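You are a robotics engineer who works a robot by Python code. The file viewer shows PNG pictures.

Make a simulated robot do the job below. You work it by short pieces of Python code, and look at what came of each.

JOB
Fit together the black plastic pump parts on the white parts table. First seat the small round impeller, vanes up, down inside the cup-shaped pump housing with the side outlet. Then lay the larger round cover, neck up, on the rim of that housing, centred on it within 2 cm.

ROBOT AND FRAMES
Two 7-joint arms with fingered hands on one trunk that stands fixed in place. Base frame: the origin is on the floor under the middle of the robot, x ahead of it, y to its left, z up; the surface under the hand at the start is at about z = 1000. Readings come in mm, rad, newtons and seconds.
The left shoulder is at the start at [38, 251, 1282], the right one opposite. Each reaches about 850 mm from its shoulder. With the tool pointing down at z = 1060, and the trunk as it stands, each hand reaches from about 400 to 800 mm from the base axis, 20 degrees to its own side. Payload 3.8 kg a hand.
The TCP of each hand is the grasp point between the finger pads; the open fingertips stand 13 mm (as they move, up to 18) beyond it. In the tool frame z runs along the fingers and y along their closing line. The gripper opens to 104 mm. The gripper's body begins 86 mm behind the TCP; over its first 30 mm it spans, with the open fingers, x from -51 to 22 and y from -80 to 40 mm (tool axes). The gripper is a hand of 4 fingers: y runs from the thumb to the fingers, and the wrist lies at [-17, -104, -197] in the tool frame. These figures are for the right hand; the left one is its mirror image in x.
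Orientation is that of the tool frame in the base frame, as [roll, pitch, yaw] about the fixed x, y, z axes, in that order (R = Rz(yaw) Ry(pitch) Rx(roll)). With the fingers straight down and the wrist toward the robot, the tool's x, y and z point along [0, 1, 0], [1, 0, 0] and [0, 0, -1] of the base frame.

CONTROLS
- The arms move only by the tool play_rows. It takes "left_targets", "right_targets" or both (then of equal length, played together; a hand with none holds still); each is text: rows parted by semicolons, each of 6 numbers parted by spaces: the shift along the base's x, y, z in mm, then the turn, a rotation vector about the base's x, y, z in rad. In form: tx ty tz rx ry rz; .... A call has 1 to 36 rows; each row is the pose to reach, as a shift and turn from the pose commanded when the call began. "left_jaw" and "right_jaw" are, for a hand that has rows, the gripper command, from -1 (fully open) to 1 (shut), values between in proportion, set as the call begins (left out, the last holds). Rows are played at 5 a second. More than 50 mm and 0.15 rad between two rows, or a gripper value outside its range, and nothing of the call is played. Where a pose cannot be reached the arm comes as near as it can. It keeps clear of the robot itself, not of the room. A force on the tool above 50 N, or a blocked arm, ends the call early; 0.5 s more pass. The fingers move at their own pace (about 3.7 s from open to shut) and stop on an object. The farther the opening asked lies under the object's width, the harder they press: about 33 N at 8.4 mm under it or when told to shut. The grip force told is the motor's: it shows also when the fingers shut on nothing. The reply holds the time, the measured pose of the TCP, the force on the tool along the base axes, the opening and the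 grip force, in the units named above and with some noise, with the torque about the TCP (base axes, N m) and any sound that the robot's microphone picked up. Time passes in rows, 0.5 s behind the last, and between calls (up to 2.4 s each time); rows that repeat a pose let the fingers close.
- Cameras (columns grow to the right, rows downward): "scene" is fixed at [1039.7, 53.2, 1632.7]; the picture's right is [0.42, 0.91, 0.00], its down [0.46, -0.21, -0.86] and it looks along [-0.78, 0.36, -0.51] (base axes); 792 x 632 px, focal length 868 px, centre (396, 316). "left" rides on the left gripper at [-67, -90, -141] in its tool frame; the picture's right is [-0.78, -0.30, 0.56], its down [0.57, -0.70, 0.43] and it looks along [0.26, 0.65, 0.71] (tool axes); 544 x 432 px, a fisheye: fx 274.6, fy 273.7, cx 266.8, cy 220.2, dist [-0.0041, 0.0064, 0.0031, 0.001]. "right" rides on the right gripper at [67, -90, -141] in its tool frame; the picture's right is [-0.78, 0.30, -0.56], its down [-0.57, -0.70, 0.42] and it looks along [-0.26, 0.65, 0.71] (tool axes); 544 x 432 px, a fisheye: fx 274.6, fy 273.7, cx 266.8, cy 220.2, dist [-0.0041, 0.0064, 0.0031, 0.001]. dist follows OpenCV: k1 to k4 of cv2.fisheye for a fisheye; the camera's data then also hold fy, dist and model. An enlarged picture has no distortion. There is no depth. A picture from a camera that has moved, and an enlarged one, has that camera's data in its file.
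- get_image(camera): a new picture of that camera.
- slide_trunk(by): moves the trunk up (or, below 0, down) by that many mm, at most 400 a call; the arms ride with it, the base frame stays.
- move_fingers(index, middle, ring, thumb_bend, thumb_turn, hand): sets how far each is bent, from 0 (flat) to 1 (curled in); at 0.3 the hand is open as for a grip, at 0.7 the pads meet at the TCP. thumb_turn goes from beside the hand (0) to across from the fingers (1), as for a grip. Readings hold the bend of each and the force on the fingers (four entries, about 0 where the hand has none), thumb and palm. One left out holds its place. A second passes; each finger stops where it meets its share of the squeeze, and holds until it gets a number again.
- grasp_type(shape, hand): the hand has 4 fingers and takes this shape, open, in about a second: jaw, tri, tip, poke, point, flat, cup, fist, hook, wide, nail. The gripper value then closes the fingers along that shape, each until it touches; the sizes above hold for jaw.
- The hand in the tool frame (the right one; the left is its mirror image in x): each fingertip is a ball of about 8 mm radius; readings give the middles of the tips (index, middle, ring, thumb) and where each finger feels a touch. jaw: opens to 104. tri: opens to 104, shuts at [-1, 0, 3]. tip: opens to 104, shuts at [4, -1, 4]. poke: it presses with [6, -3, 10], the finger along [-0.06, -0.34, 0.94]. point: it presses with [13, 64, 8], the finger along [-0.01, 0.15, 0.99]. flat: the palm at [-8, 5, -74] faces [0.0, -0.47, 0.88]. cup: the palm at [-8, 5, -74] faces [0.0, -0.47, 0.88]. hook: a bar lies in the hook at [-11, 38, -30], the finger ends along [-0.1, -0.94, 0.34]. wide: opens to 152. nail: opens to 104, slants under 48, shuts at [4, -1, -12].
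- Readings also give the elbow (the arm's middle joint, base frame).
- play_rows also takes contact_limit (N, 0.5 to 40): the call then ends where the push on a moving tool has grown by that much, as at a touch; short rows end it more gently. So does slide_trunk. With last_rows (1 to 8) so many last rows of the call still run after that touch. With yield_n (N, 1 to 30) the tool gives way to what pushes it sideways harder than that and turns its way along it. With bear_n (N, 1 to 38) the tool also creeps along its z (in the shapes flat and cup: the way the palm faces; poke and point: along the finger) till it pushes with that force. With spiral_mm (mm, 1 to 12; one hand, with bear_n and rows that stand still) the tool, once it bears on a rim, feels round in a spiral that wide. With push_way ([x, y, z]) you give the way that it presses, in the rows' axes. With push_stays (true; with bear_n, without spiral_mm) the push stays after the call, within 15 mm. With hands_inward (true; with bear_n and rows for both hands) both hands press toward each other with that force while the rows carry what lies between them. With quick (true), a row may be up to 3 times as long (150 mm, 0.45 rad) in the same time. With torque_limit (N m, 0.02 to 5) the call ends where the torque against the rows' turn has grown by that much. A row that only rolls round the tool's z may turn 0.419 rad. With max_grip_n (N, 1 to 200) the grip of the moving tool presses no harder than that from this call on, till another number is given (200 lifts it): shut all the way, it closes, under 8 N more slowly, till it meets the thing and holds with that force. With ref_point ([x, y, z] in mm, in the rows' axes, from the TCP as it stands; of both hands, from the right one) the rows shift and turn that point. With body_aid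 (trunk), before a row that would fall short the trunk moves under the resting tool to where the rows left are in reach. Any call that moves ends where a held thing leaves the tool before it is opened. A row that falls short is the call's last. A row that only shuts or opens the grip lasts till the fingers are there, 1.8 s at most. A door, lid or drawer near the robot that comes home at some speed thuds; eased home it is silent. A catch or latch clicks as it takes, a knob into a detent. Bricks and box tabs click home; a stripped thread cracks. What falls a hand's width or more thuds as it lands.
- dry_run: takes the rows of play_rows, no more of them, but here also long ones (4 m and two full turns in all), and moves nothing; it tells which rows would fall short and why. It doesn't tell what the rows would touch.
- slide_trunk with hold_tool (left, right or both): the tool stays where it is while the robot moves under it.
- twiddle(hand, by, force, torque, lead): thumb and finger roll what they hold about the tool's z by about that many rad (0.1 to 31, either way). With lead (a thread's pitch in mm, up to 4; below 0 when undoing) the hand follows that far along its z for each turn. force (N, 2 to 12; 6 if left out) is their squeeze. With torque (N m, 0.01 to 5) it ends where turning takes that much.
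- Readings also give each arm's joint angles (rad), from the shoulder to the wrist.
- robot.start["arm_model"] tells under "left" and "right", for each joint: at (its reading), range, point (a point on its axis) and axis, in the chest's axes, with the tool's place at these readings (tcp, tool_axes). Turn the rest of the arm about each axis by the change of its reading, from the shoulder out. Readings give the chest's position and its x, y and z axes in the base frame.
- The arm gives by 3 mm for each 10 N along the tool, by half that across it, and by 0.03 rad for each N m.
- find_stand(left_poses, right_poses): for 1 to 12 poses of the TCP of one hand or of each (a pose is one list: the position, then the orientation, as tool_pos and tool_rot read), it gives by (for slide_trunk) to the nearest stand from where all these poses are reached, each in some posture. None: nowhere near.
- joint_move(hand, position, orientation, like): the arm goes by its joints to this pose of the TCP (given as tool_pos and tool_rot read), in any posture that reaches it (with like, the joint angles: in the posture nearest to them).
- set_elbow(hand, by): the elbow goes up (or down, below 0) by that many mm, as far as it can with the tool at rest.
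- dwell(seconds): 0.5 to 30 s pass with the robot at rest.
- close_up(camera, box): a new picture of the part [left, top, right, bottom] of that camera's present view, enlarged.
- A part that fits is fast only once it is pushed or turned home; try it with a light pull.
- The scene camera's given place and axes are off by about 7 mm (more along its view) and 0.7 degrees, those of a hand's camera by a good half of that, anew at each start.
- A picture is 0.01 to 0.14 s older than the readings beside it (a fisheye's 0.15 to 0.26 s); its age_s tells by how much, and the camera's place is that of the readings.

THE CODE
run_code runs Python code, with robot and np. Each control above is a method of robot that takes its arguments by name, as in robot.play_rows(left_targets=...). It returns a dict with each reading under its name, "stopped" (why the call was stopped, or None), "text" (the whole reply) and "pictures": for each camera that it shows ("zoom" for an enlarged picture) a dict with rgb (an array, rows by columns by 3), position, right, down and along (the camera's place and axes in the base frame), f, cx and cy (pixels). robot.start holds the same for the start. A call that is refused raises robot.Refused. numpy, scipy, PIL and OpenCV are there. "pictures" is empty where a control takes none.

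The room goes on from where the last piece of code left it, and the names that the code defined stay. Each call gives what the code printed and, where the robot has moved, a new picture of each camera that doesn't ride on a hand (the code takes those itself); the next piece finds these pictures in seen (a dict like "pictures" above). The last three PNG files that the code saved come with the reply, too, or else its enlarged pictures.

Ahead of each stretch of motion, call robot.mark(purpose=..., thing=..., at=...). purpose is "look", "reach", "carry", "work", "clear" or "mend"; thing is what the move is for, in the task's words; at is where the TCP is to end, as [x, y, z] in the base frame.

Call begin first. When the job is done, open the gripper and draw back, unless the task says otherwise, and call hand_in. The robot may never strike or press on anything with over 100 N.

Request:
begin()

```text
The code runs in /workdir/runs/start0.
t: 0.0
left_tool_pos: [306.7, 458.8, 1273.2]
left_tool_rot: [-3.14, 0.001, 1.572]
left_contact_force: [0.4, 0.6, 0.6]
left_ft_torque: [0.0, 0.0, -0.01]
left_grip_width: 103.8
left_finger_force: 0.1
left_shape: jaw
left_bend: [0.3, 0.3, 0.3, 0.3, 0.98]
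left_finger forces: [0.0, 0.0, 0.0, 0.0, 0.0, 0.0]
left_fingertips: [[-12.1, 59.6, 2.4], [10.7, 60.4, 3.4], [35.5, 60.1, 0.2], [0.3, -59.5, 0.8]]
left_joint angles: [0.003, 1.335, 1.011, 2.199, 1.602, -1.923, 0.454]
left_elbow: [53.4, 571.9, 1228.9]
right_tool_pos: [432.7, 9.7, 1303.8]
right_tool_rot: [-3.141, 0.0, 1.573]
right_contact_force: [0.5, -0.3, 0.3]
right_ft_torque: [0.02, -0.02, -0.03]
right_grip_width: 103.8
right_finger_force: 0.0
right_shape: jaw
right_bend: [0.3, 0.3, 0.3, 0.3, 0.98]
right_finger forces: [0.1, 0.0, 0.0, 0.1, 0.0, 0.0]
right_fingertips: [[12.1, 59.1, 2.9], [-11.1, 60.2, 3.6], [-34.9, 59.0, -0.2], [-0.4, -59.2, 1.2]]
right_joint angles: [2.033, 0.23, -1.307, 1.791, -1.751, 1.819, -1.634]
right_elbow: [325.9, -295.5, 1417.1]
trunk travel left (down, up): [-433.0, 323.0]
chest position: [20.9, 2.6, 1283.4]
chest axes: [[0.9988, 0.0001, -0.049], [-0.0002, 1.0, -0.0015], [0.049, 0.0015, 0.9988]]
at 0 s; pictures: scene
```

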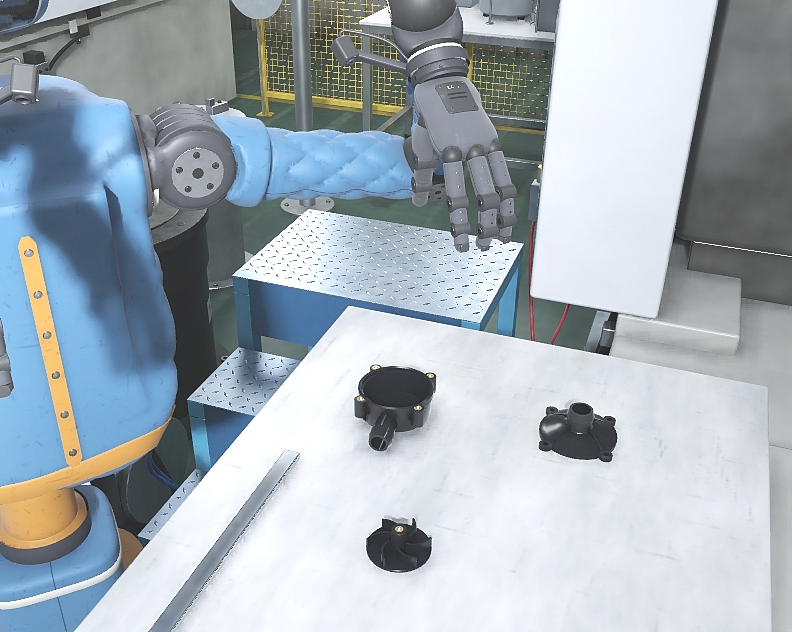

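```python
print(robot.start.keys())
print(robot.start['arm_model'])
from PIL import Image
import cv2
P=robot.start['pictures']['scene']
print({k:v for k,v in P.items() if k!='rgb'})
Z={}
for n,b in dict(h=[335,345,465,465],c=[515,380,645,480],i=[350,495,450,590]).items():
    r=robot.close_up(camera='scene',box=b)
    Z[n]=r['pictures']['zoom']
    print({k:v for k,v in Z[n].items() if k!='rgb'},Z[n]['rgb'].shape)
    Image.fromarray(Z[n]['rgb']).save(f'z_{n}.png')
```

```text
dict_keys(['stopped', 'text', 't', 'left_tool_pos', 'left_tool_rot', 'left_contact_force', 'left_ft_torque', 'left_grip_width', 'left_finger_force', 'left_shape', 'left_bend', 'left_finger forces', 'left_fingertips', 'left_joint angles', 'left_elbow', 'right_tool_pos', 'right_tool_rot', 'right_contact_force', 'right_ft_torque', 'right_grip_width', 'right_finger_force', 'right_shape', 'right_bend', 'right_finger forces', 'right_fingertips', 'right_joint angles', 'right_elbow', 'trunk travel left (down, up)', 'chest position', 'chest axes', 'pictures', 'arm_model'])
{'left': {'at': [0.00314, 1.33465, 1.01089, 2.19894, 1.60169, -1.92405, 0.45291], 'range': [[-1.15192, 2.96706], [-0.40143, 2.56563], [-2.56563, 2.56563], [0.03491, 2.51327], [-2.86234, 2.86234], [-2.00713, 2.00713], [-3.00197, 3.00197]], 'point': [[17.0, 179.7, 1.0], [17.0, 248.7, 1.1], [17.1, 342.8, -21.4], [32.9, 568.1, -49.4], [82.6, 555.6, 36.2], [168.7, 472.2, 199.2], [203.9, 472.2, 157.0]], 'axis': [[0.0001, -1.0, -0.0015], [1.0, 0.0001, 0.0055], [-0.0012, -0.9726, 0.2325], [0.8502, -0.1234, -0.5118], [-0.4253, 0.4121, -0.8058], [-0.3364, -0.8985, -0.2819], [-0.6412, -0.0006, 0.7673]], 'slides': [False, False, False, False, False, False, False], 'tcp': [282.9, 455.6, 8.2], 'tool_axes': [[0.0007, 1.0, 0.0014], [0.9987, -0.0008, 0.0503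], [0.0503, 0.0014, -0.9987]]}, 'right': {'at': [2.03331, 0.23038, -1.30778, 1.79053, -1.75039, 1.81811, -1.63345], 'range': [[-1.15192, 2.96706], [-0.40143, 2.56563], [-2.56563, 2.56563], [0.03491, 2.51327], [-2.86234, 2.86234], [-2.00713, 2.00713], [-3.00197, 3.00197]], 'point': [[17.0, -183.5, 0.5], [17.0, -252.6, 0.4], [101.2, -274.7, 42.6], [299.9, -298.6, 150.8], [315.0, -207.1, 187.4], [292.5, -11.4, 233.9], [327.8, -11.2, 191.7]], 'axis': [[0.0001, -1.0, -0.0015], [0.4483, 0.0014, -0.8939], [0.8703, -0.2289, 0.4361], [-0.486, -0.2544, 0.8361], [-0.1111, 0.9669, 0.2296], [-0.7661, 0.0638, -0.6395], [0.641, 0.0028, -0.7676]], 'slides': [False, False, False, False, False, False, False], 'tcp': [406.6, 6.1, 42.9], 'tool_axes': [[-0.0008, 1.0, 0.003], [0.9988, 0.0006, 0.05], [0.05, 0.003, -0.9987]]}}
{'position': array([1039.7,   53.2, 1632.7]), 'right': array([0.4164, 0.9092, 0.    ]), 'down': array([ 0.4638, -0.2124, -0.8601]), 'along': array([-0.782 ,  0.3581, -0.5102]), 'f': 868.2, 'cx': 396.0, 'cy': 316.0, 'age_s': 0.05}
{'position': array([1039.7,   53.2, 1632.7]), 'right': array([0.4164, 0.9092, 0.    ]), 'down': array([ 0.4638, -0.2124, -0.8601]), 'along': array([-0.782 ,  0.3581, -0.5102]), 'f': 4572.5, 'cx': 374.9, 'cy': -152.7, 'age_s': 0.05} (632, 792, 3)
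{'position': array([1039.7,   53.2, 1632.7]), 'right': array([0.4164, 0.9092, 0.    ]), 'down': array([ 0.4638, -0.2124, -0.8601]), 'along': array([-0.782 ,  0.3581, -0.5102]), 'f': 5289.4, 'cx': -725.0, 'cy': -378.5, 'age_s': 0.05} (632, 792, 3)
{'position': array([1039.7,   53.2, 1632.7]), 'right': array([0.4164, 0.9092, 0.    ]), 'down': array([ 0.4638, -0.2124, -0.8601]), 'along': array([-0.782 ,  0.3581, -0.5102]), 'f': 5775.8, 'cx': 369.4, 'cy': -1190.8, 'age_s': 0.05} (632, 792, 3)
at 0 s; pictures: z_h.png, z_c.png, z_i.png
```

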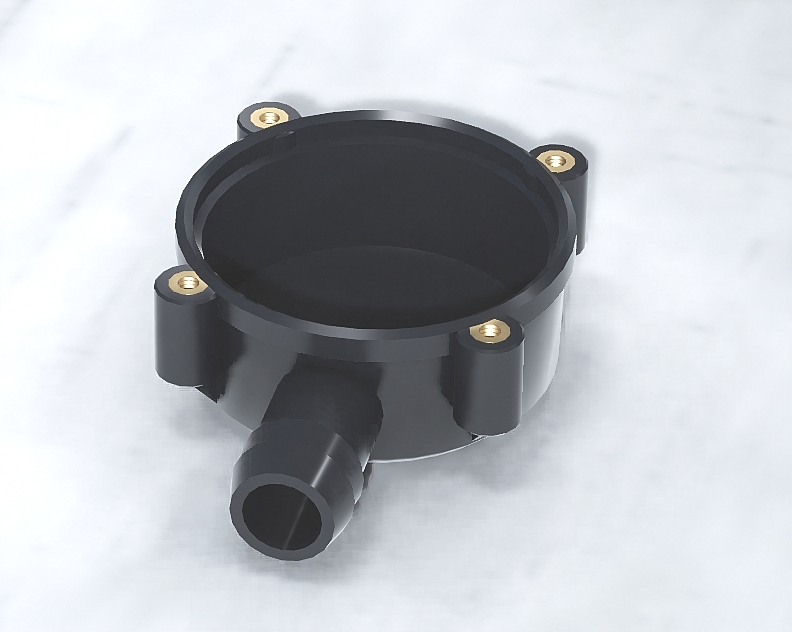

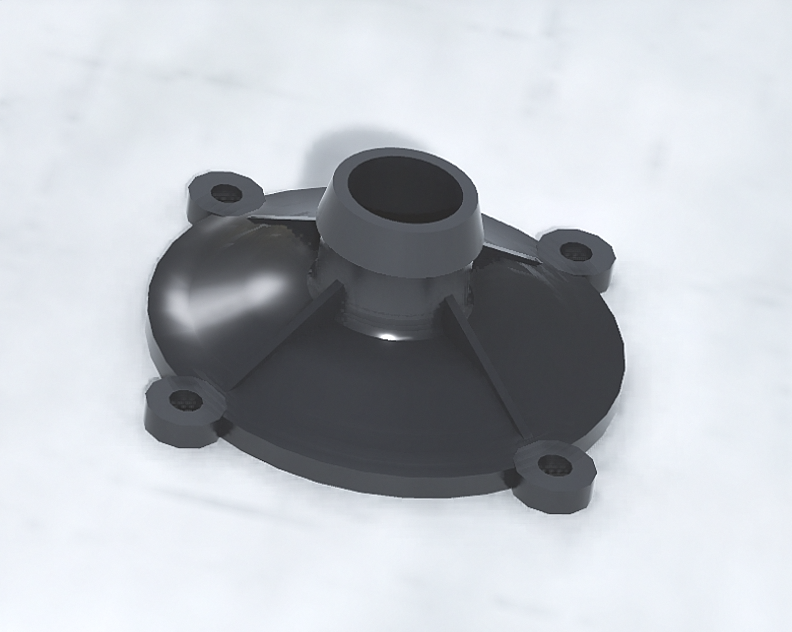

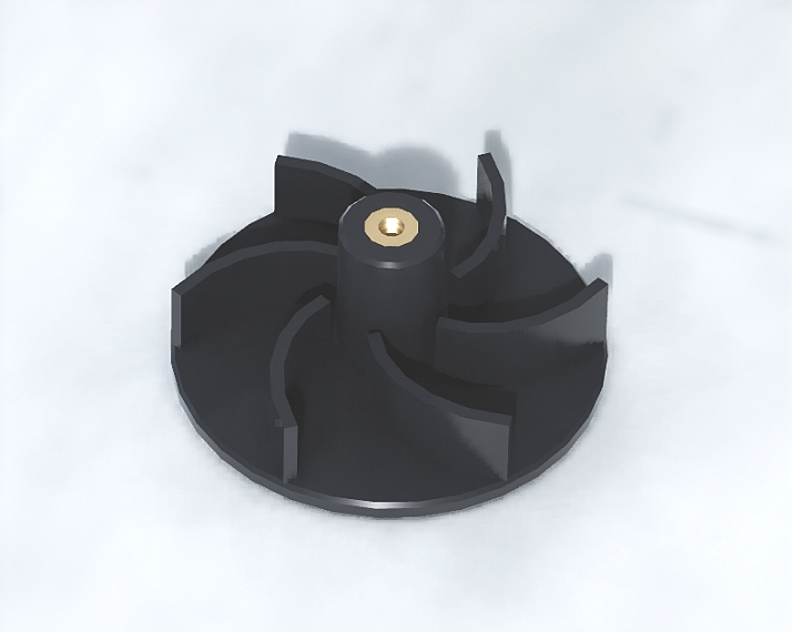

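```python
H={}
for c in ['left','right']:
    r=robot.get_image(camera=c)
    H[c]=r['pictures'][c]
    print({k:v for k,v in H[c].items() if k!='rgb'})
    Image.fromarray(H[c]['rgb']).resize((1088,864),Image.LANCZOS).save(f'{c}.png')
def ray(P,u,v):
    if 'dist' in P and P.get('model') is not None and np.any(P['dist']):
        K=np.array([[P['f'],0,P['cx']],[0,P.get('fy',P['f']),P['cy']],[0,0,1]])
        x,y=cv2.fisheye.undistortPoints(np.array([[[u,v]]],float),K,np.array(P['dist'],float))[0,0]
    else:
        x=(u-P['cx'])/P['f'];y=(v-P['cy'])/P.get('fy',P['f'])
    d=x*np.array(P['right'])+y*np.array(P['down'])+np.array(P['along'])
    return np.array(P['position'],float),d/np.linalg.norm(d)
def atz(P,u,v,z):
    o,d=ray(P,u,v);return o+d*(z-o[2])/d[2]
print(atz(Z['i'],389,355,1003),atz(Z['h'],376,225,1035),atz(Z['c'],386,335,1005))
```

```text
{'position': array([ 216.3,  392.8, 1414.3]), 'right': array([-0.2958, -0.7775, -0.5549]), 'down': array([-0.7022,  0.5709, -0.4256]), 'along': array([ 0.6476,  0.2637, -0.7149]), 'f': 274.6, 'cx': 266.8, 'cy': 220.2, 'fy': 273.7, 'dist': array([-0.0041,  0.0064,  0.0031,  0.001 ]), 'model': 'fisheye', 'age_s': 0.194}
{'position': array([ 341.1,   76.5, 1442.7]), 'right': array([ 0.2981, -0.776 ,  0.5558]), 'down': array([-0.7008, -0.5733, -0.4245]), 'along': array([ 0.648 , -0.263 , -0.7147]), 'f': 274.6, 'cx': 266.8, 'cy': 220.2, 'fy': 273.7, 'dist': array([-0.0041,  0.0064,  0.0031,  0.001 ]), 'model': 'fisheye', 'age_s': 0.204}
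[ 481.38513821  312.03970951 1003.        ] [ 275.06215187  403.62037639 1035.        ] [ 406.23228453  574.84883602 1005.        ]
at 0 s; pictures: left.png, right.png
```

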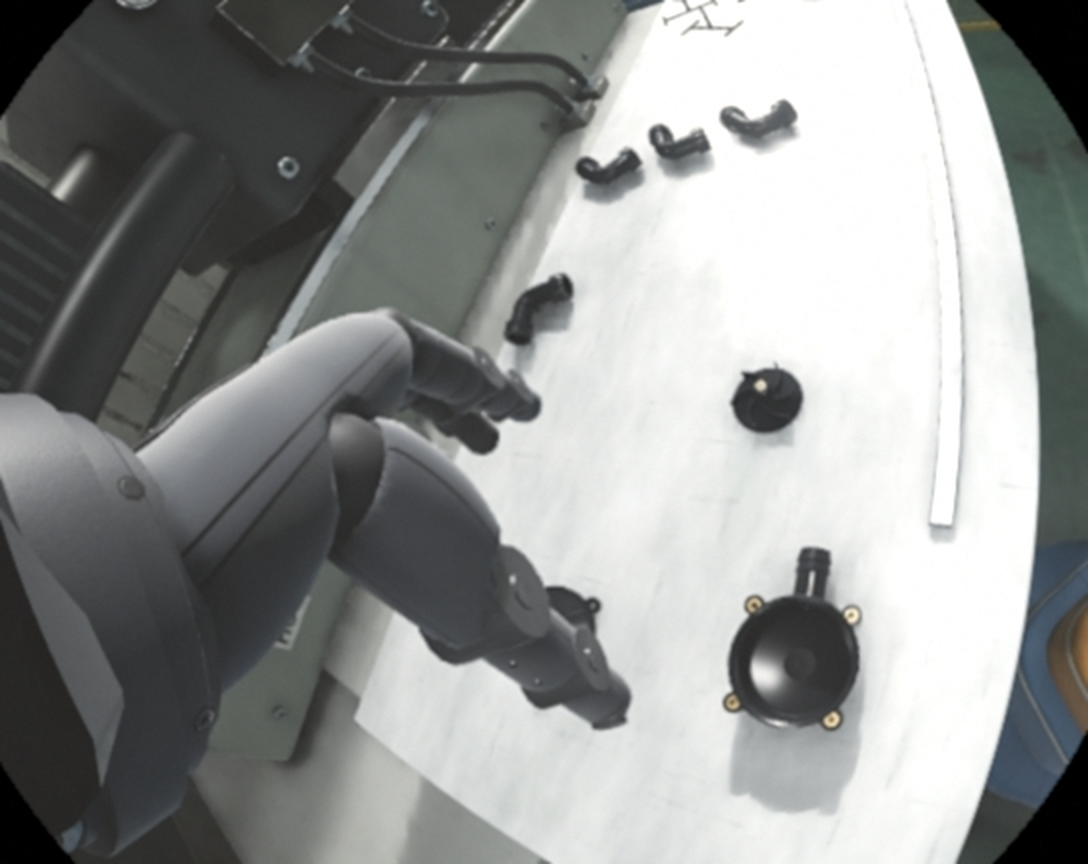

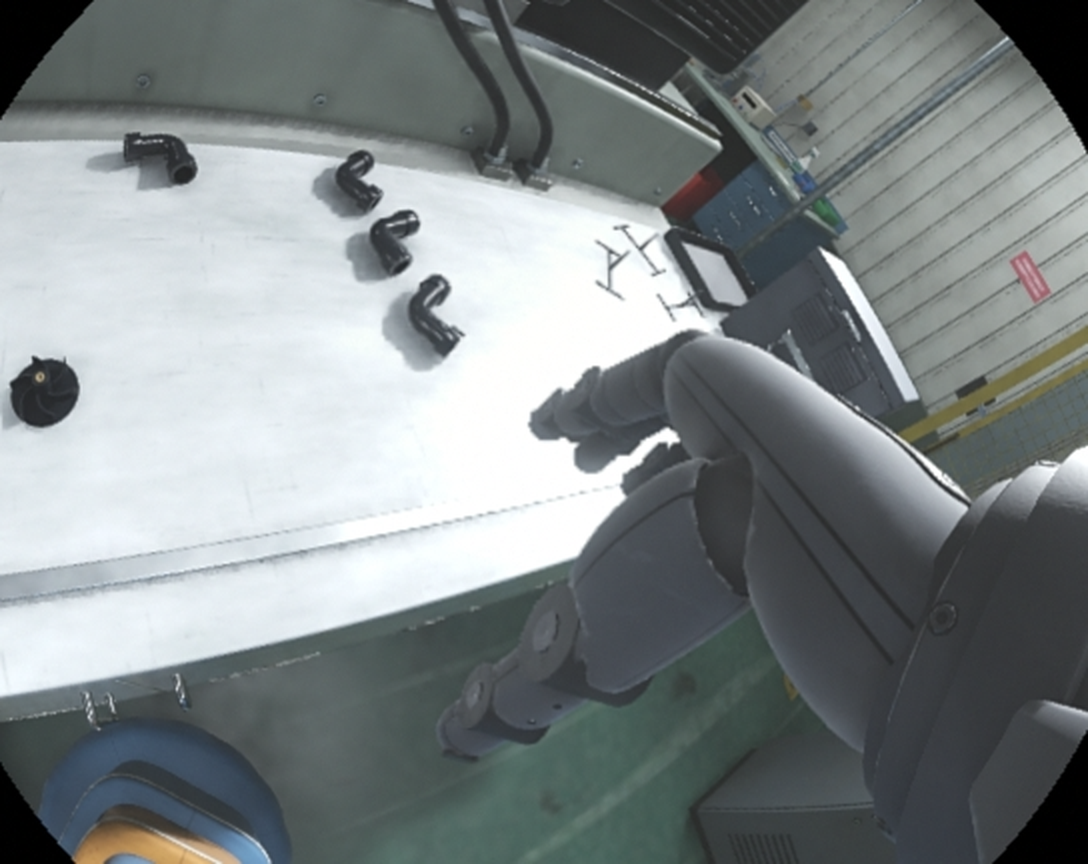

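```python
for n,c,b in [('lh','left',[345,265,455,375]),('li','left',[353,170,413,230]),('ri','right',[0,170,55,220])]:
    r=robot.close_up(camera=c,box=b)
    Z[n]=r['pictures']['zoom']
    print({k:v for k,v in Z[n].items() if k!='rgb'},Z[n]['rgb'].shape)
    Image.fromarray(Z[n]['rgb']).save(f'z_{n}.png')
```

```text
{'position': array([ 216.3,  392.8, 1414.3]), 'right': array([-0.2958, -0.7775, -0.5549]), 'down': array([-0.7022,  0.5709, -0.4256]), 'along': array([ 0.6476,  0.2637, -0.7149]), 'f': 837.6, 'cx': -247.6, 'cy': -125.9, 'age_s': 0.194} (544, 544, 3)
{'position': array([ 216.3,  392.8, 1414.3]), 'right': array([-0.2958, -0.7775, -0.5549]), 'down': array([-0.7022,  0.5709, -0.4256]), 'along': array([ 0.6476,  0.2637, -0.7149]), 'f': 1997.8, 'cx': -649.4, 'cy': 437.6, 'age_s': 0.194} (544, 544, 3)
{'position': array([ 341.1,   76.5, 1442.7]), 'right': array([ 0.2981, -0.776 ,  0.5558]), 'down': array([-0.7008, -0.5733, -0.4245]), 'along': array([ 0.648 , -0.263 , -0.7147]), 'f': 1080.1, 'cx': 1592.7, 'cy': 422.7, 'age_s': 0.204} (544, 544, 3)
at 0 s; pictures: z_lh.png, z_li.png, z_ri.png
```

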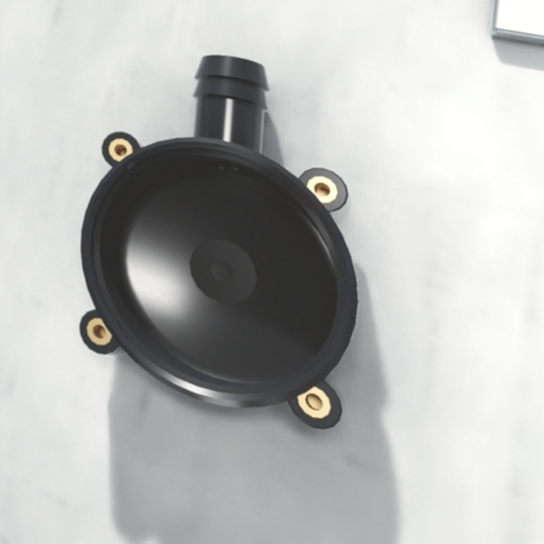

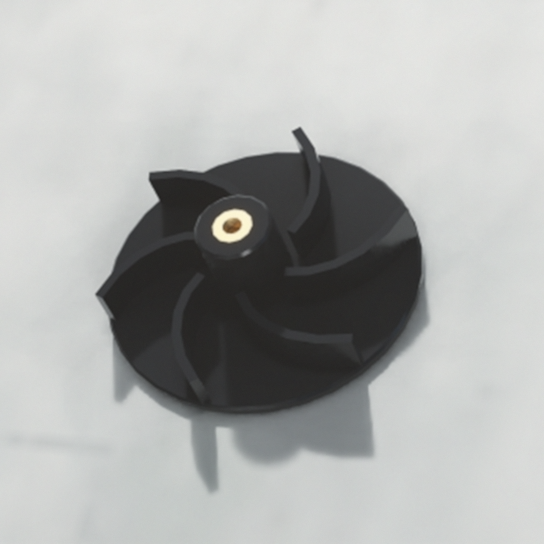

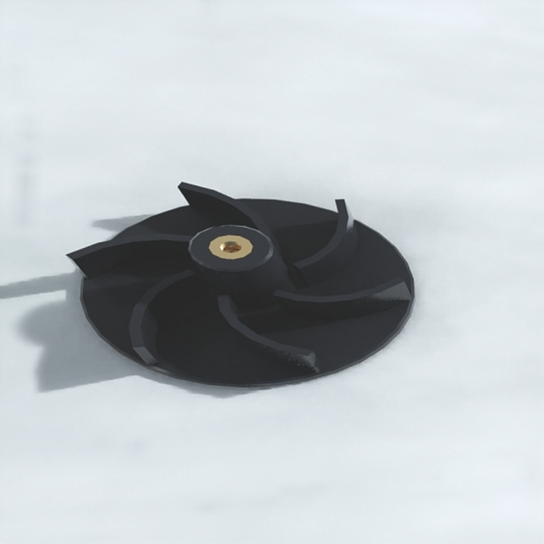

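```python
def tri(obs):
    A=np.zeros((3,3));b=np.zeros(3);R=[]
    for P,u,v in obs:
        o,d=ray(P,u,v);M=np.eye(3)-np.outer(d,d);A+=M;b+=M@o;R.append((o,d))
    p=np.linalg.solve(A,b)
    return p.round(1),[round(float(np.linalg.norm(np.cross(p-o,d))),1) for o,d in R]
a=(Z['i'],391.5,227);b=(Z['li'],232,225.5);c=(Z['ri'],231,246.5)
print(tri([a,b,c]),tri([a,b]),tri([b,c]),tri([a,c]))
hs=[(188,283),(489,330),(556,160.5),(269,118)]
hl=[(322,189.5),(120.5,150),(99,331.5),(314.5,402)]
for s,l in zip(hs,hl): print(tri([(Z['h'],*s),(Z['lh'],*l)]))
# table corner, ruler end
print(tri([(P,766,386),(H['left'],355/2,719/2)]))
print(tri([(P,299,453),(H['left'],930/2,526/2)]))
```

```text
(array([ 467.5,  327.7, 1016.6]), [9.4, 6.9, 6.1]) (array([ 471.4,  325. , 1015.5]), [7.3, 7.3]) (array([ 465.5,  331.6, 1022.5]), [4.0, 4.0]) (array([ 464.1,  326. , 1014. ]), [6.9, 6.9])
(array([ 269.6,  369.3, 1026.2]), [8.6, 8.6])
(array([ 313.7,  423. , 1028.1]), [8.9, 8.9])
(array([ 259.8,  466.9, 1027.8]), [9.5, 9.5])
(array([ 215. ,  413.3, 1025.5]), [9.2, 9.2])
(array([407.2, 871.8, 993. ]), [9.1, 9.1])
(array([294.9, 281.3, 992. ]), [8.0, 8.0])
at 0 s; pictures: none, as the robot has not moved
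```

```python
from scipy.spatial.transform import Rotation as Rot
def proj(P,p):
    p=np.atleast_2d(p)-np.array(P['position'])
    c=np.stack([p@P['right'],p@P['down'],p@P['along']],1)
    if P.get('model')=='fisheye':
        K=np.array([[P['f'],0,P['cx']],[0,P['fy'],P['cy']],[0,0,1]])
        return cv2.fisheye.projectPoints(c[None].astype(float),np.zeros(3),np.zeros(3),K,np.array(P['dist'],float))[0][0]
    return np.stack([P['cx']+P['f']*c[:,0]/c[:,2],P['cy']+P.get('fy',P['f'])*c[:,1]/c[:,2]],1)
def tips(r,h='left'):
    R=Rot.from_euler('xyz',r[h+'_tool_rot']).as_matrix()
    return np.array(r[h+'_tool_pos'])+np.array(r[h+'_fingertips'])@R.T
def draw_tips(Pz,T,name,rad=8):
    im=Pz['rgb'].copy()
    for t in T:
        d=t-Pz['position'];d/=np.linalg.norm(d);a=np.cross(d,[0,0,1]);a/=np.linalg.norm(a);b=np.cross(d,a)
        th=np.linspace(0,2*np.pi,40)
        uv=proj(Pz,t+rad*(np.outer(np.cos(th),a)+np.outer(np.sin(th),b)))
        cv2.polylines(im,[uv.round().astype(np.int32)],True,(255,0,0),1)
    Image.fromarray(im).save(name)
S=robot.start
T=tips(S);print(T)
for n,c,b in [('sh','scene',[395,150,535,265]),('lf','left',[205,165,285,245]),('lt','left',[255,300,335,380])]:
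    r=robot.close_up(camera=c,box=b)
    Z[n]=r['pictures']['zoom']
    draw_tips(Z[n],T,f'z_{n}.png')
```

```text
[[ 366.31062631  446.76925411 1270.71718218]
 [ 367.08158954  469.56918594 1269.69310983]
 [ 366.7568317   494.37200108 1272.86878197]
 [ 247.19848419  459.02767442 1272.49446422]]
at 0 s; pictures: z_sh.png, z_lf.png, z_lt.png
```

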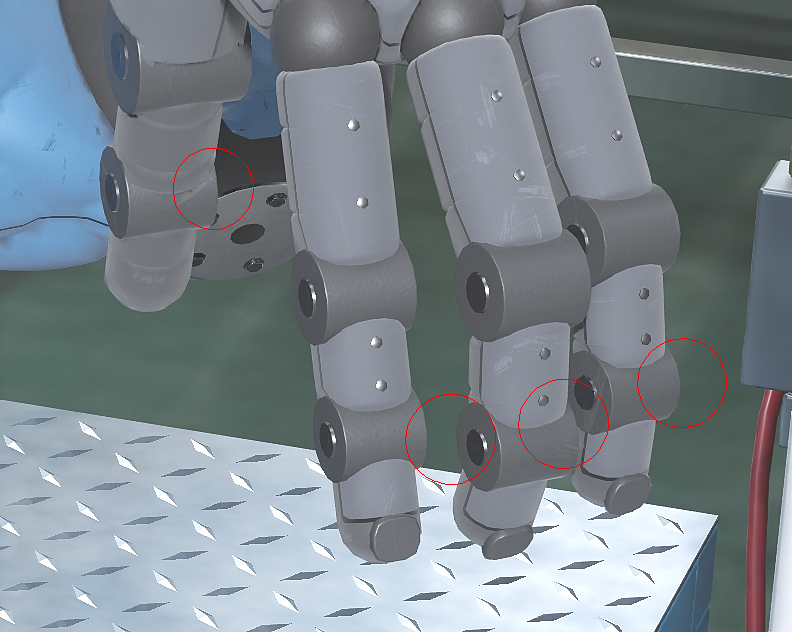

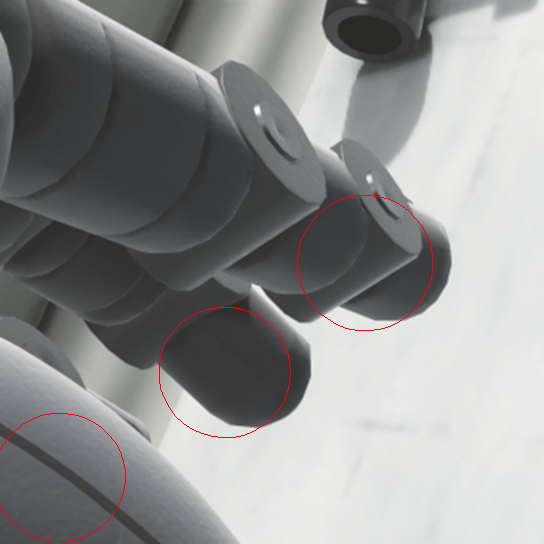

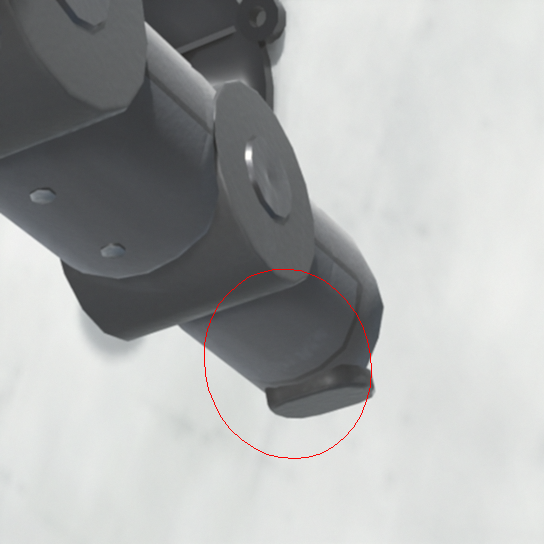

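```python
from scipy.optimize import least_squares
def corr(P,x):
    Q=dict(P);M=np.stack([P['right'],P['down'],P['along']],1)
    M2=M@Rot.from_rotvec(x[3:6]).as_matrix()
    Q['position']=np.array(P['position'])+M@x[:3];Q['right'],Q['down'],Q['along']=M2.T
    return Q
OBS=[] # cam, picture, point name or xyz, u, v, sigma(px)
OBS+=[('s',Z['i'],'hub',391.5,227,2),('l',Z['li'],'hub',232,225.5,1.5),('r',Z['ri'],'hub',231,246.5,1.5)]
for k in range(4): OBS+=[('s',Z['h'],f'b{k}',*hs[k],2),('l',Z['lh'],f'b{k}',*hl[k],1.5)]
OBS+=[('s',Z['c'],'e0',185.5,401,2),('l',Z['lt'],'e0',257,17,3)]
OBS+=[('s',P,'corner',766,386,1.5),('l',H['left'],'corner',355/2,719/2,1.5),('s',P,'rul',299,453,1.5),('l',H['left'],'rul',930/2,526/2,1.5)]
OBS+=[('s',Z['sh'],T[0],379,520,6),('s',Z['sh'],T[1],493,508,6),('s',Z['sh'],T[2],610,467,6),('s',Z['sh'],T[3],146,270,6)]
OBS+=[('l',Z['lf'],T[0],390,259,8),('l',Z['lf'],T[1],250,366,8),('l',Z['lt'],T[3],305,325,12)]
def bundle(OBS):
    names=sorted({o[2] for o in OBS if isinstance(o[2],str)})
    x0=np.concatenate([np.zeros(18)]+[tri([(o[1],o[3],o[4]) for o in OBS if isinstance(o[2],str) and o[2]==n])[0] for n in names])
    ci={'s':0,'l':6,'r':12}
    sg=np.array([7,7,10,.012,.012,.012]+[3,3,4,.006,.006,.006]*2)
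    def f(x):
        res=[x[:18]/sg]
        for c,Pp,n,u,v,s in OBS:
            p=x[18+3*names.index(n):][:3] if isinstance(n,str) else n
            res.append((proj(corr(Pp,x[ci[c]:ci[c]+6]),p)[0]-[u,v])/s)
        return np.concatenate(res)
    s=least_squares(f,x0,x_scale='jac')
    sd=np.sqrt(np.diag(np.linalg.inv(s.jac.T@s.jac)))
    C={c:s.x[i:i+6] for c,i in ci.items()}
    PT={n:s.x[18+3*i:21+3*i] for i,n in enumerate(names)}
    for c in C: print(c,C[c].round(4))
    for i,n in enumerate(names): print(n,PT[n].round(1),sd[18+3*i:21+3*i].round(1))
    print('res',s.fun[18:].round(1))
    return C,PT
np.set_printoptions(suppress=True,linewidth=150)
C,PT=bundle(OBS)
```

```text
s [ 1.5712 -5.0811  2.1043  0.0115  0.013  -0.0002]
l [-2.5793 -0.1949 -6.2824 -0.0038  0.0008 -0.0009]
r [-0.0487 -3.7297 -1.2761  0.0048 -0.0012  0.0059]
b0 [ 266.8  377.9 1042.4] [1.4 1.4 2.5]
b1 [ 310.3  431.  1042.1] [1.3 1.3 2.3]
b2 [ 257.3  474.7 1042.2] [1.4 1.5 2.5]
b3 [ 213.7  421.3 1042.6] [1.6 1.4 2.7]
corner [ 404.9  886.9 1000. ] [3.5 5.8 4.7]
e0 [ 391.8  556.3 1006.2] [1.6 2.  2.6]
hub [ 465.6  333.7 1027.5] [1.7 1.6 2.4]
rul [ 291.2  291.3 1008.8] [2.4 2.2 3.6]
res [-0.1  0.   0.   0.1 -0.  -0.2  0.3 -0.   0.3 -0.1  0.1 -0.   0.2 -0.  -0.1  0.  -0.1  0.   0.1 -0.   0.1 -0.  -0.1  0.1 -0.3  0.  -0.1  0.2 -0.4
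  0.   0.2  0.   0.3 -0.1  0.1  0.3 -0.1 -0.3  0.1 -0.2 -0.5 -0.3 -0.5  0.2 -0.1  0.1 -0.3 -0.3]
at 0 s; pictures: none, as the robot has not moved
```

```python
Zh,Zc,Zi=[corr(Z[k],C['s']) for k in 'hci']
hc=np.mean([PT[f'b{k}'] for k in range(4)],0);print('housing',hc,[ (np.degrees(np.arctan2(*(PT[f'b{k}']-hc)[[1,0]])).round(1),np.linalg.norm(PT[f'b{k}']-hc).round(1)) for k in range(4)])
E=np.array([atz(Zc,*e,1006.2) for e in [(185.5,401),(554.5,465.5),(575.5,251.5),(226.5,193.5)]]);cc=E.mean(0)
print('cover',cc,[(np.degrees(np.arctan2(*(e-cc)[[1,0]])).round(1),np.linalg.norm(e-cc).round(1)) for e in E])
def onaxis(Pz,u,v,xy):
    o,d=ray(Pz,u,v);t=((np.array(xy[:2])-o[:2])@d[:2])/(d[:2]@d[:2]);return (o+t*d).round(1)
print('neck top',onaxis(Zc,405.5,189,cc))
def circ(Pz,pts,xy=None,z=None):
    def f(x):
        if xy is None: c=x[:2];zz=z
        else: c=np.array(xy[:2]);zz=x[0]
        return [np.linalg.norm(atz(Pz,u,v,zz)[:2]-c)-x[-1] for u,v in pts]
    x0=[*atz(Pz,*np.mean(pts,0),z)[:2],30] if xy is None else [1020,30]
    s=least_squares(f,x0);return s.x.round(1),np.abs(s.fun).max().round(2)
print('neck top',circ(Zc,[(333,183),(478,196),(400,148),(410,231)],cc))
print('barb bottom',circ(Zc,[(317,220),(483,238),(405,278)],cc))
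print('neck base',circ(Zc,[(390,341),(345,325),(435,336)],cc))
print('cover bottom',circ(Zc,[(415,498),(300,478),(500,490),(610,425),(155,365)],cc))
print('rim outer',circ(Zh,[(176,222),(577,228),(376,110),(376,339)],hc))
print('rim inner',circ(Zh,[(193,222),(560,228),(376,121),(376,328)],hc))
print('step inner',circ(Zh,[(203,235),(549,240),(376,144)],hc))
print('floor',circ(Zh,[(376,246),(280,262),(480,268)],hc))
print('bottom',circ(Zh,[(390,460),(450,452),(540,400)],hc))
hub=PT['hub']
print('hub top',circ(Zi,[(338,232),(445,232),(391,268)],hub))
print('disc top',circ(Zi,[(171,350),(608,350),(389,504),(250,212),(560,243)],hub))
print('vane tips',circ(Zi,[(176,290),(290,427),(510,421),(604,282),(485,153),(277,158)],hub))
print('vane roots',circ(Zi,[(326,299),(375,333),(440,323),(456,274)],hub))
g=lambda im:(255*(np.clip(im/110.,0,1))**0.8).astype(np.uint8)
Image.fromarray(g(Z['h']['rgb'])).save('a.png');Image.fromarray(g(Z['lh']['rgb'])).save('b.png')
```

```text
housing [ 262.02594859  426.23077049 1042.32435149] [(np.float64(-84.3), np.float64(48.6)), (np.float64(5.7), np.float64(48.5)), (np.float64(95.6), np.float64(48.7)), (np.float64(-174.2), np.float64(48.6))]
cover [ 388.24180605  604.63089263 1006.2       ] [(np.float64(-85.7), np.float64(48.5)), (np.float64(4.2), np.float64(48.9)), (np.float64(94.3), np.float64(48.5)), (np.float64(-175.8), np.float64(48.9))]
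neck top [ 388.5  604.9 1038.7]
neck top (array([1038.6,   13.5]), np.float64(0.43))
barb bottom (array([1029.3,   15.7]), np.float64(0.37))
neck base (array([1012.5,   13.3]), np.float64(0.38))
cover bottom (array([1000.7,   45.6]), np.float64(0.3))
rim outer (array([1042.3,   45.6]), np.float64(0.15))
rim inner (array([1042.1,   41.5]), np.float64(0.41))
step inner (array([1036.7,   39.5]), np.float64(0.02))
floor (array([1007.2,   39.9]), np.float64(0.11))
bottom (array([1006.6,   42.5]), np.float64(0.16))
hub top (array([1027. ,    7.9]), np.float64(0.0))
disc top (array([1005.5,   33. ]), np.float64(0.69))
vane tips (array([1015.6,   31.9]), np.float64(0.16))
vane roots (array([1015.6,   10.1]), np.float64(0.33))
at 0 s; pictures: a.png, b.png
```

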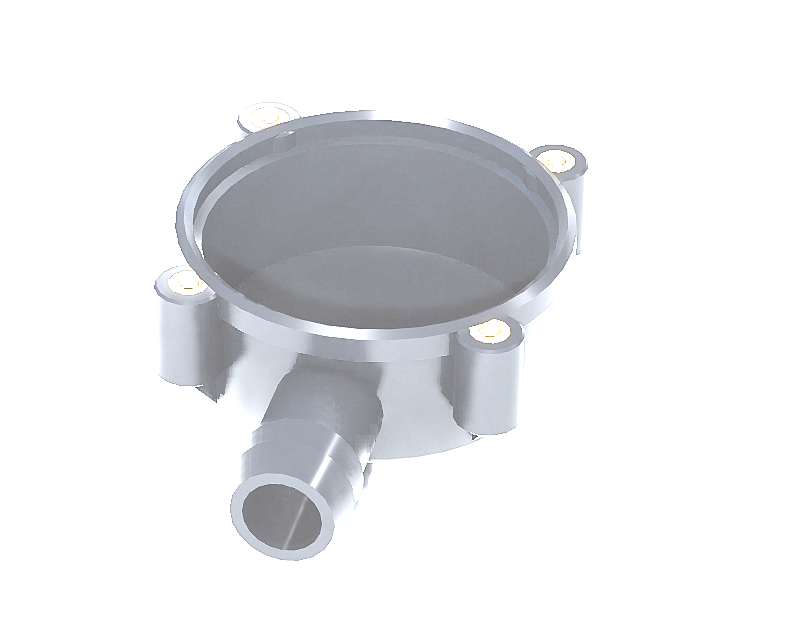

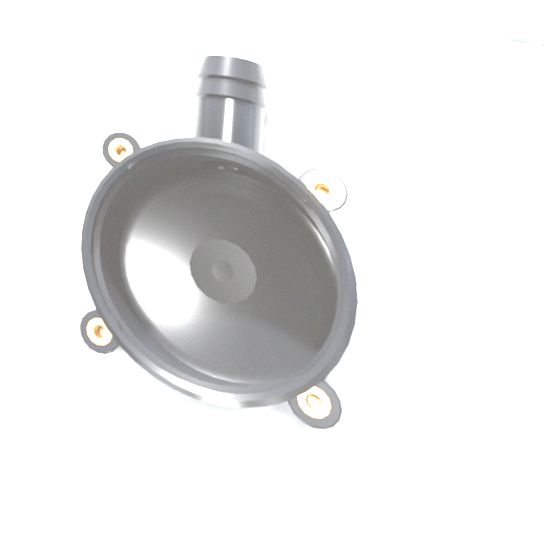

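```python
R0=Rot.from_matrix(np.array([[0,1,0],[1,0,0],[0,0,-1.]]).T)
p0=np.array(S['left_tool_pos'])
def fmt(rows): return '; '.join(' '.join(f'{v:.4f}' for v in r) for r in rows)
way=[[465,334,1100],[465,334,1030],[465,334,1090],[262,426,1090],[262,426,1033],[262,426,1090],[388,605,1090],[388,605,1030],[388,605,1090],[262,426,1090],[262,426,1070]]
print(robot.dry_run(left_targets=fmt([[*(np.array(w)-p0),0,0,0] for w in way]))['text'])
robot.mark(purpose='reach',thing='impeller',at=[465,334,1030])
r=robot.grasp_type(shape='tri',hand='left');print(r['text'])
z=robot.close_up(camera='scene',box=[385,120,545,265])['pictures']['zoom']
draw_tips(corr(z,C['s']),tips(r),'a.png')
```

```text
left hand would fall short: row 4, 5, 6, 10, 11 (row 4: joint 4 at its end (1 is at the shoulder); short by 80.0 mm and 0.0 rad; the last pose is in reach with the trunk moved by 100.0 mm; with body_aid the robot looks for a place from which the rows are in reach)
left fingertips at the last pose, as now bent (base frame): [[319.0, 413.0, 1069.0], [320.0, 436.0, 1068.0], [320.0, 460.0, 1072.0], [200.0, 425.0, 1071.0]]
t: 0.9
left_tool_pos: [306.4, 458.6, 1273.7]
left_tool_rot: [-3.14, 0.001, 1.572]
left_contact_force: [-1.0, -0.7, -0.3]
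left_ft_torque: [0.01, -0.01, 0.01]
left_grip_width: 103.9
left_finger_force: 0.1
left_shape: tri
left_bend: [0.3, 0.3, 0.92, 0.3, 0.98]
left_finger forces: [0.0, 0.0, 0.1, 0.0, 0.0, 0.0]
left_fingertips: [[-12.1, 59.6, 2.4], [10.7, 60.4, 3.4], [30.3, -7.8, -49.5], [0.3, -59.5, 0.8]]
left_joint angles: [0.003, 1.335, 1.012, 2.197, 1.604, -1.925, 0.454]
left_elbow: [53.4, 571.9, 1228.9]
right_tool_pos: [432.4, 9.6, 1303.5]
right_tool_rot: [-3.141, 0.002, 1.573]
right_contact_force: [0.3, 0.0, -0.5]
right_ft_torque: [-0.01, -0.03, 0.04]
right_grip_width: 103.8
right_finger_force: 0.0
right_shape: jaw
right_bend: [0.3, 0.3, 0.3, 0.3, 0.98]
right_finger forces: [0.0, 0.0, 0.0, 0.0, 0.0, 0.0]
right_fingertips: [[12.1, 59.1, 2.9], [-11.1, 60.2, 3.6], [-34.9, 59.0, -0.2], [-0.4, -59.2, 1.2]]
right_joint angles: [2.033, 0.23, -1.307, 1.791, -1.749, 1.819, -1.634]
right_elbow: [325.9, -295.5, 1417.1]
trunk travel left (down, up): [-433.0, 323.0]
chest position: [20.8, 2.6, 1283.4]
chest axes: [[0.9988, -0.0001, -0.049], [0.0, 1.0, -0.0015], [0.049, 0.0015, 0.9988]]
at 1 s; pictures: scene, a.png
```

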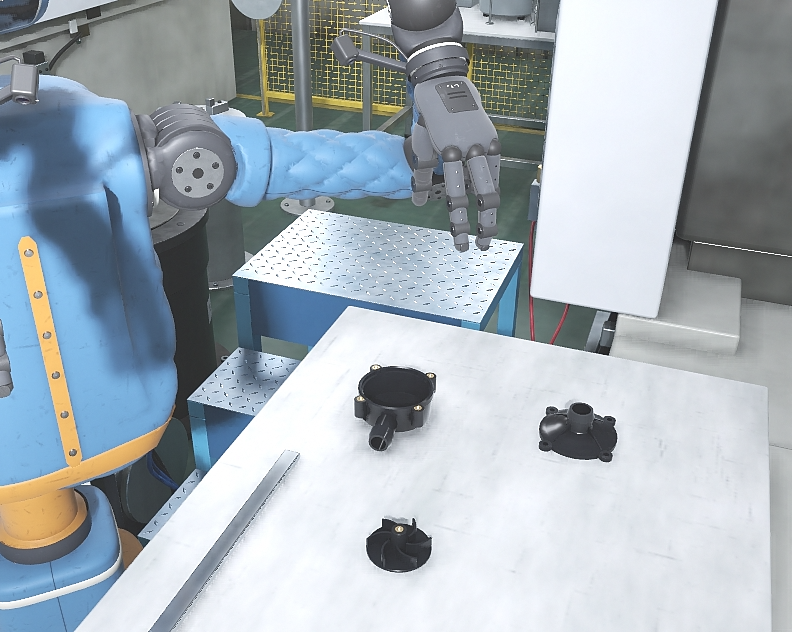

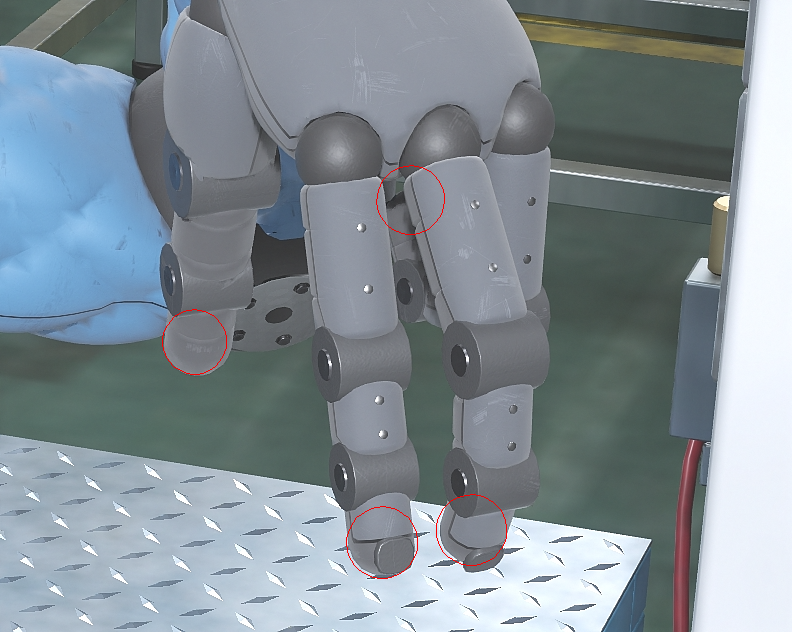

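```python
for yaw in [-30,-45,-60,-75,-90]:
    t=robot.dry_run(left_targets=fmt([[*(np.array(w)-p0),0,0,np.radians(yaw)] for w in way]))
    print(yaw,t['text'].split('\n')[0])
print(t.keys())
Ps=corr(P,C['s']);Hl=corr(H['left'],C['l'])
print('table',atz(Ps,348,307,1001),atz(Ps,766,386,1001),atz(Ps,75,631,1001))
for zz in [1100,1000,900,800,700]:
    a=atz(Ps,531,297,zz);b=atz(Ps,657,318,zz);print(zz,a.round(),b.round(),proj(Hl,np.array([a,b])).round().tolist())
zc=corr(z,C['s'])
for (u,v,xt) in [(406,291,21),(535,320,43),(425,325,28)]:
    o,d=ray(zc,u,v);p=o+d*(458.6+xt-o[1])/d[1];print(R0.inv().apply(p-r['left_tool_pos']).round(1))
im=robot.get_image(camera='left')['pictures']['left'];Image.fromarray(im['rgb']).resize((1088,864),Image.LANCZOS).save('a.png')
```

```text
-30 every row is in reach
-45 every row is in reach
-60 every row is in reach
-75 every row is in reach
-90 every row is in reach
dict_keys(['stopped', 'text', 'every row is in reach', 'left fingertips at the last pose, as now bent (base frame)', 'pictures'])
table [  -9.85253547  475.52281857 1001.        ] [ 405.70716756  886.02333591 1001.        ] [ 434.40793132   27.25415464 1001.        ]
1100 [ 227.  634. 1100.] [ 337.  746. 1100.] [[256.0, 416.0], [187.0, 368.0]]
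1000 [  76.  742. 1000.] [ 207.  875. 1000.] [[268.0, 495.0], [199.0, 441.0]]
900 [-75. 850. 900.] [  76. 1004.  900.] [[275.0, 539.0], [208.0, 486.0]]
800 [-226.  957.  800.] [ -54. 1132.  800.] [[280.0, 567.0], [215.0, 516.0]]
700 [-377. 1065.  700.] [-185. 1261.  700.] [[284.0, 586.0], [220.0, 536.0]]
[ 21.    8.3 -33.7]
[ 43.   30.4 -31. ]
[ 28.    6.  -23.2]
at 1 s; pictures: scene, a.png
```

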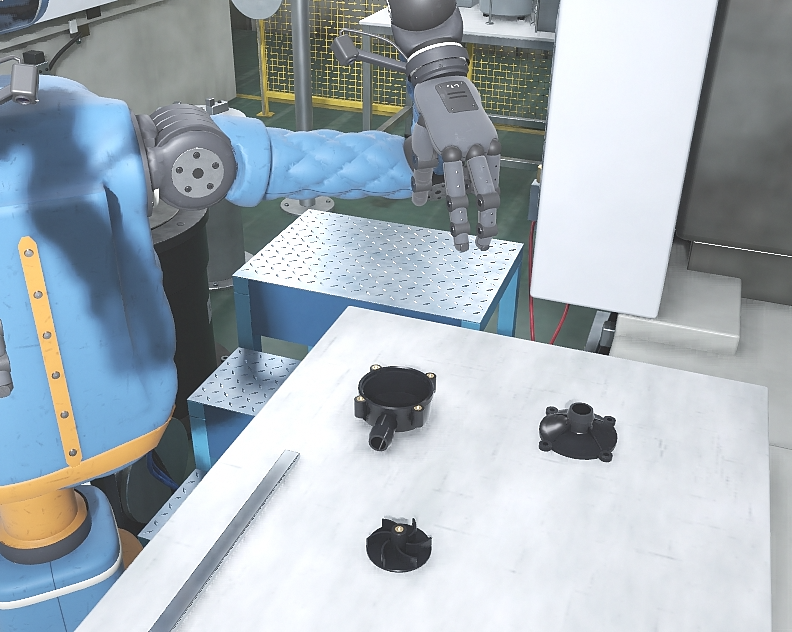

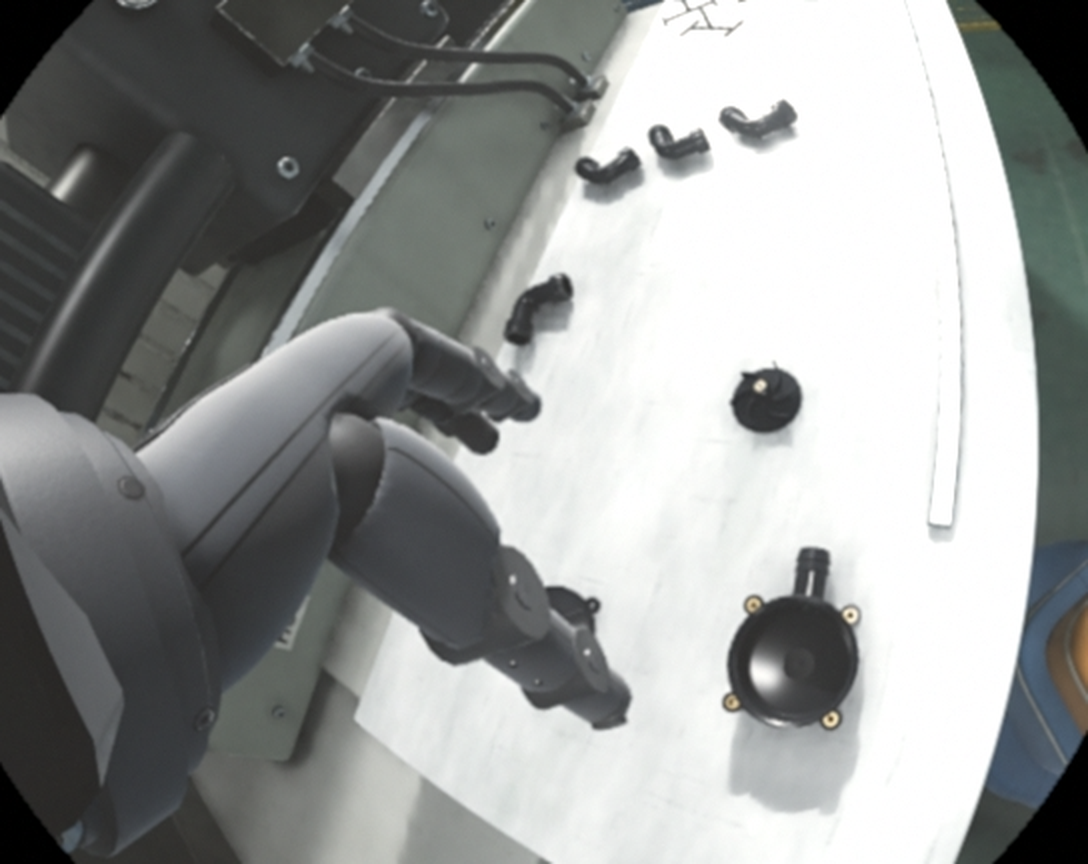

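```python
for u,v in [(375,333),(382,358),(397,376),(415,390),(460,410),(510,421),(440,323),(480,326),(520,321)]:
    q=atz(Zi,u,v,1015.6)-hub;print(np.hypot(*q[:2]).round(1),np.degrees(np.arctan2(q[1],q[0])).round(1))
```

```text
9.9 -39.1
14.7 -30.5
18.2 -22.6
21.2 -15.9
26.8 -3.4
32.0 7.3
10.4 18.8
15.4 33.2
20.3 44.6
at 1 s; pictures: none, as the robot has not moved
```

```python
last=r
def Ryaw(d): return Rot.from_euler('z',d,degrees=True)*R0
def show(r):
    print('stopped',r['stopped'],'t',r['t'])
    for l in r['text'].split('\n'):
        if not l.startswith(('right_','chest','trunk','t:')): print(l)
def path_rows(way,yaw=None,speed=180,blend=0):
    p=np.array(last['left_tool_pos']);Rn=Rot.from_euler('xyz',last['left_tool_rot'])
    rv=np.zeros(3) if yaw is None else ((Ryaw(yaw) if np.isscalar(yaw) else yaw)*Rn.inv()).as_rotvec()
    W=[p]+[np.array(w,float) for w in way];pts=[W[0]]
    for i in range(1,len(W)-1):
        a,b,c=W[i-1:i+2];la=np.linalg.norm(a-b);lc=np.linalg.norm(c-b)
        A=b+(a-b)/la*min(blend,la*.5);Cc=b+(c-b)/lc*min(blend,lc*.5)
        pts+=[(1-t)**2*A+2*t*(1-t)*b+t*t*Cc for t in np.linspace(0,1,12)]
    pts=np.array(pts+[W[-1]]);s=np.r_[0,np.cumsum(np.linalg.norm(np.diff(pts,axis=0),axis=1)+1e-9)]
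    n=int(max(2,np.ceil(s[-1]/speed*5),np.ceil(np.linalg.norm(rv)*1.6/.14),np.ceil(s[-1]*1.6/48)))
    rows=[]
    for k in range(1,n+1):
        u=.5-.5*np.cos(np.pi*k/n)
        q=np.array([np.interp(u*s[-1],s,pts[:,j]) for j in range(3)])
        rows.append([*(q-p),*(rv*u)])
    return rows
def go(way,yaw=None,speed=180,blend=0,**kw):
    global last
    last=robot.play_rows(left_targets=fmt(path_rows(way,yaw,speed,blend)),**kw);show(last);return last
def jaw(w): return 1-2*w/104
def zoom(cam,p,half):
    im=robot.get_image(camera=cam)['pictures'][cam]
    u,v=proj(corr(im,C[cam[0]]),p)[0];h,w=im['rgb'].shape[:2]
    return robot.close_up(camera=cam,box=[int(max(0,u-half)),int(max(0,v-half)),int(min(w,u+half)),int(min(h,v+half))])['pictures']['zoom']
robot.mark(purpose='reach',thing='impeller',at=[465,334,1062])
go([[465,333,1130],[465,333,1062]],yaw=-30,blend=60,speed=140,left_jaw=jaw(28))
Z['l2']=zoom('left',hub+[0,0,5],65);Z['s2']=zoom('scene',hub+[0,0,10],55);r2=last
draw_tips(corr(Z['l2'],C['l']),tips(last),'a.png');draw_tips(corr(Z['s2'],C['s']),tips(last),'b.png')
print(proj(corr(Z['l2'],C['l']),hub))
```

```text
stopped None t 4.3
left_tool_pos: [463.5, 332.1, 1064.4]
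left_tool_rot: [-3.142, 0.001, 1.043]
left_contact_force: [-0.4, -0.2, -0.4]
left_ft_torque: [-0.02, 0.02, 0.01]
left_grip_width: 25.5
left_finger_force: 0.1
left_shape: tri
left_bend: [0.59, 0.59, 0.95, 0.6, 1.0]
left_finger forces: [0.1, 0.0, 0.0, 0.1, 0.0, 0.0]
left_fingertips: [[-9.5, 22.2, 3.4], [10.7, 21.7, 4.5], [30.4, -7.0, -54.4], [1.2, -23.3, 2.7]]
left_joint angles: [-0.654, 1.929, 0.476, 2.056, 1.552, -0.585, 0.234]
left_elbow: [138.0, 546.8, 1363.5]
left joints allow a turn about the tool's z of: [3.142, -2.618]
[[275.5953857  256.63919181]]
at 4 s; pictures: scene, a.png, b.png
```

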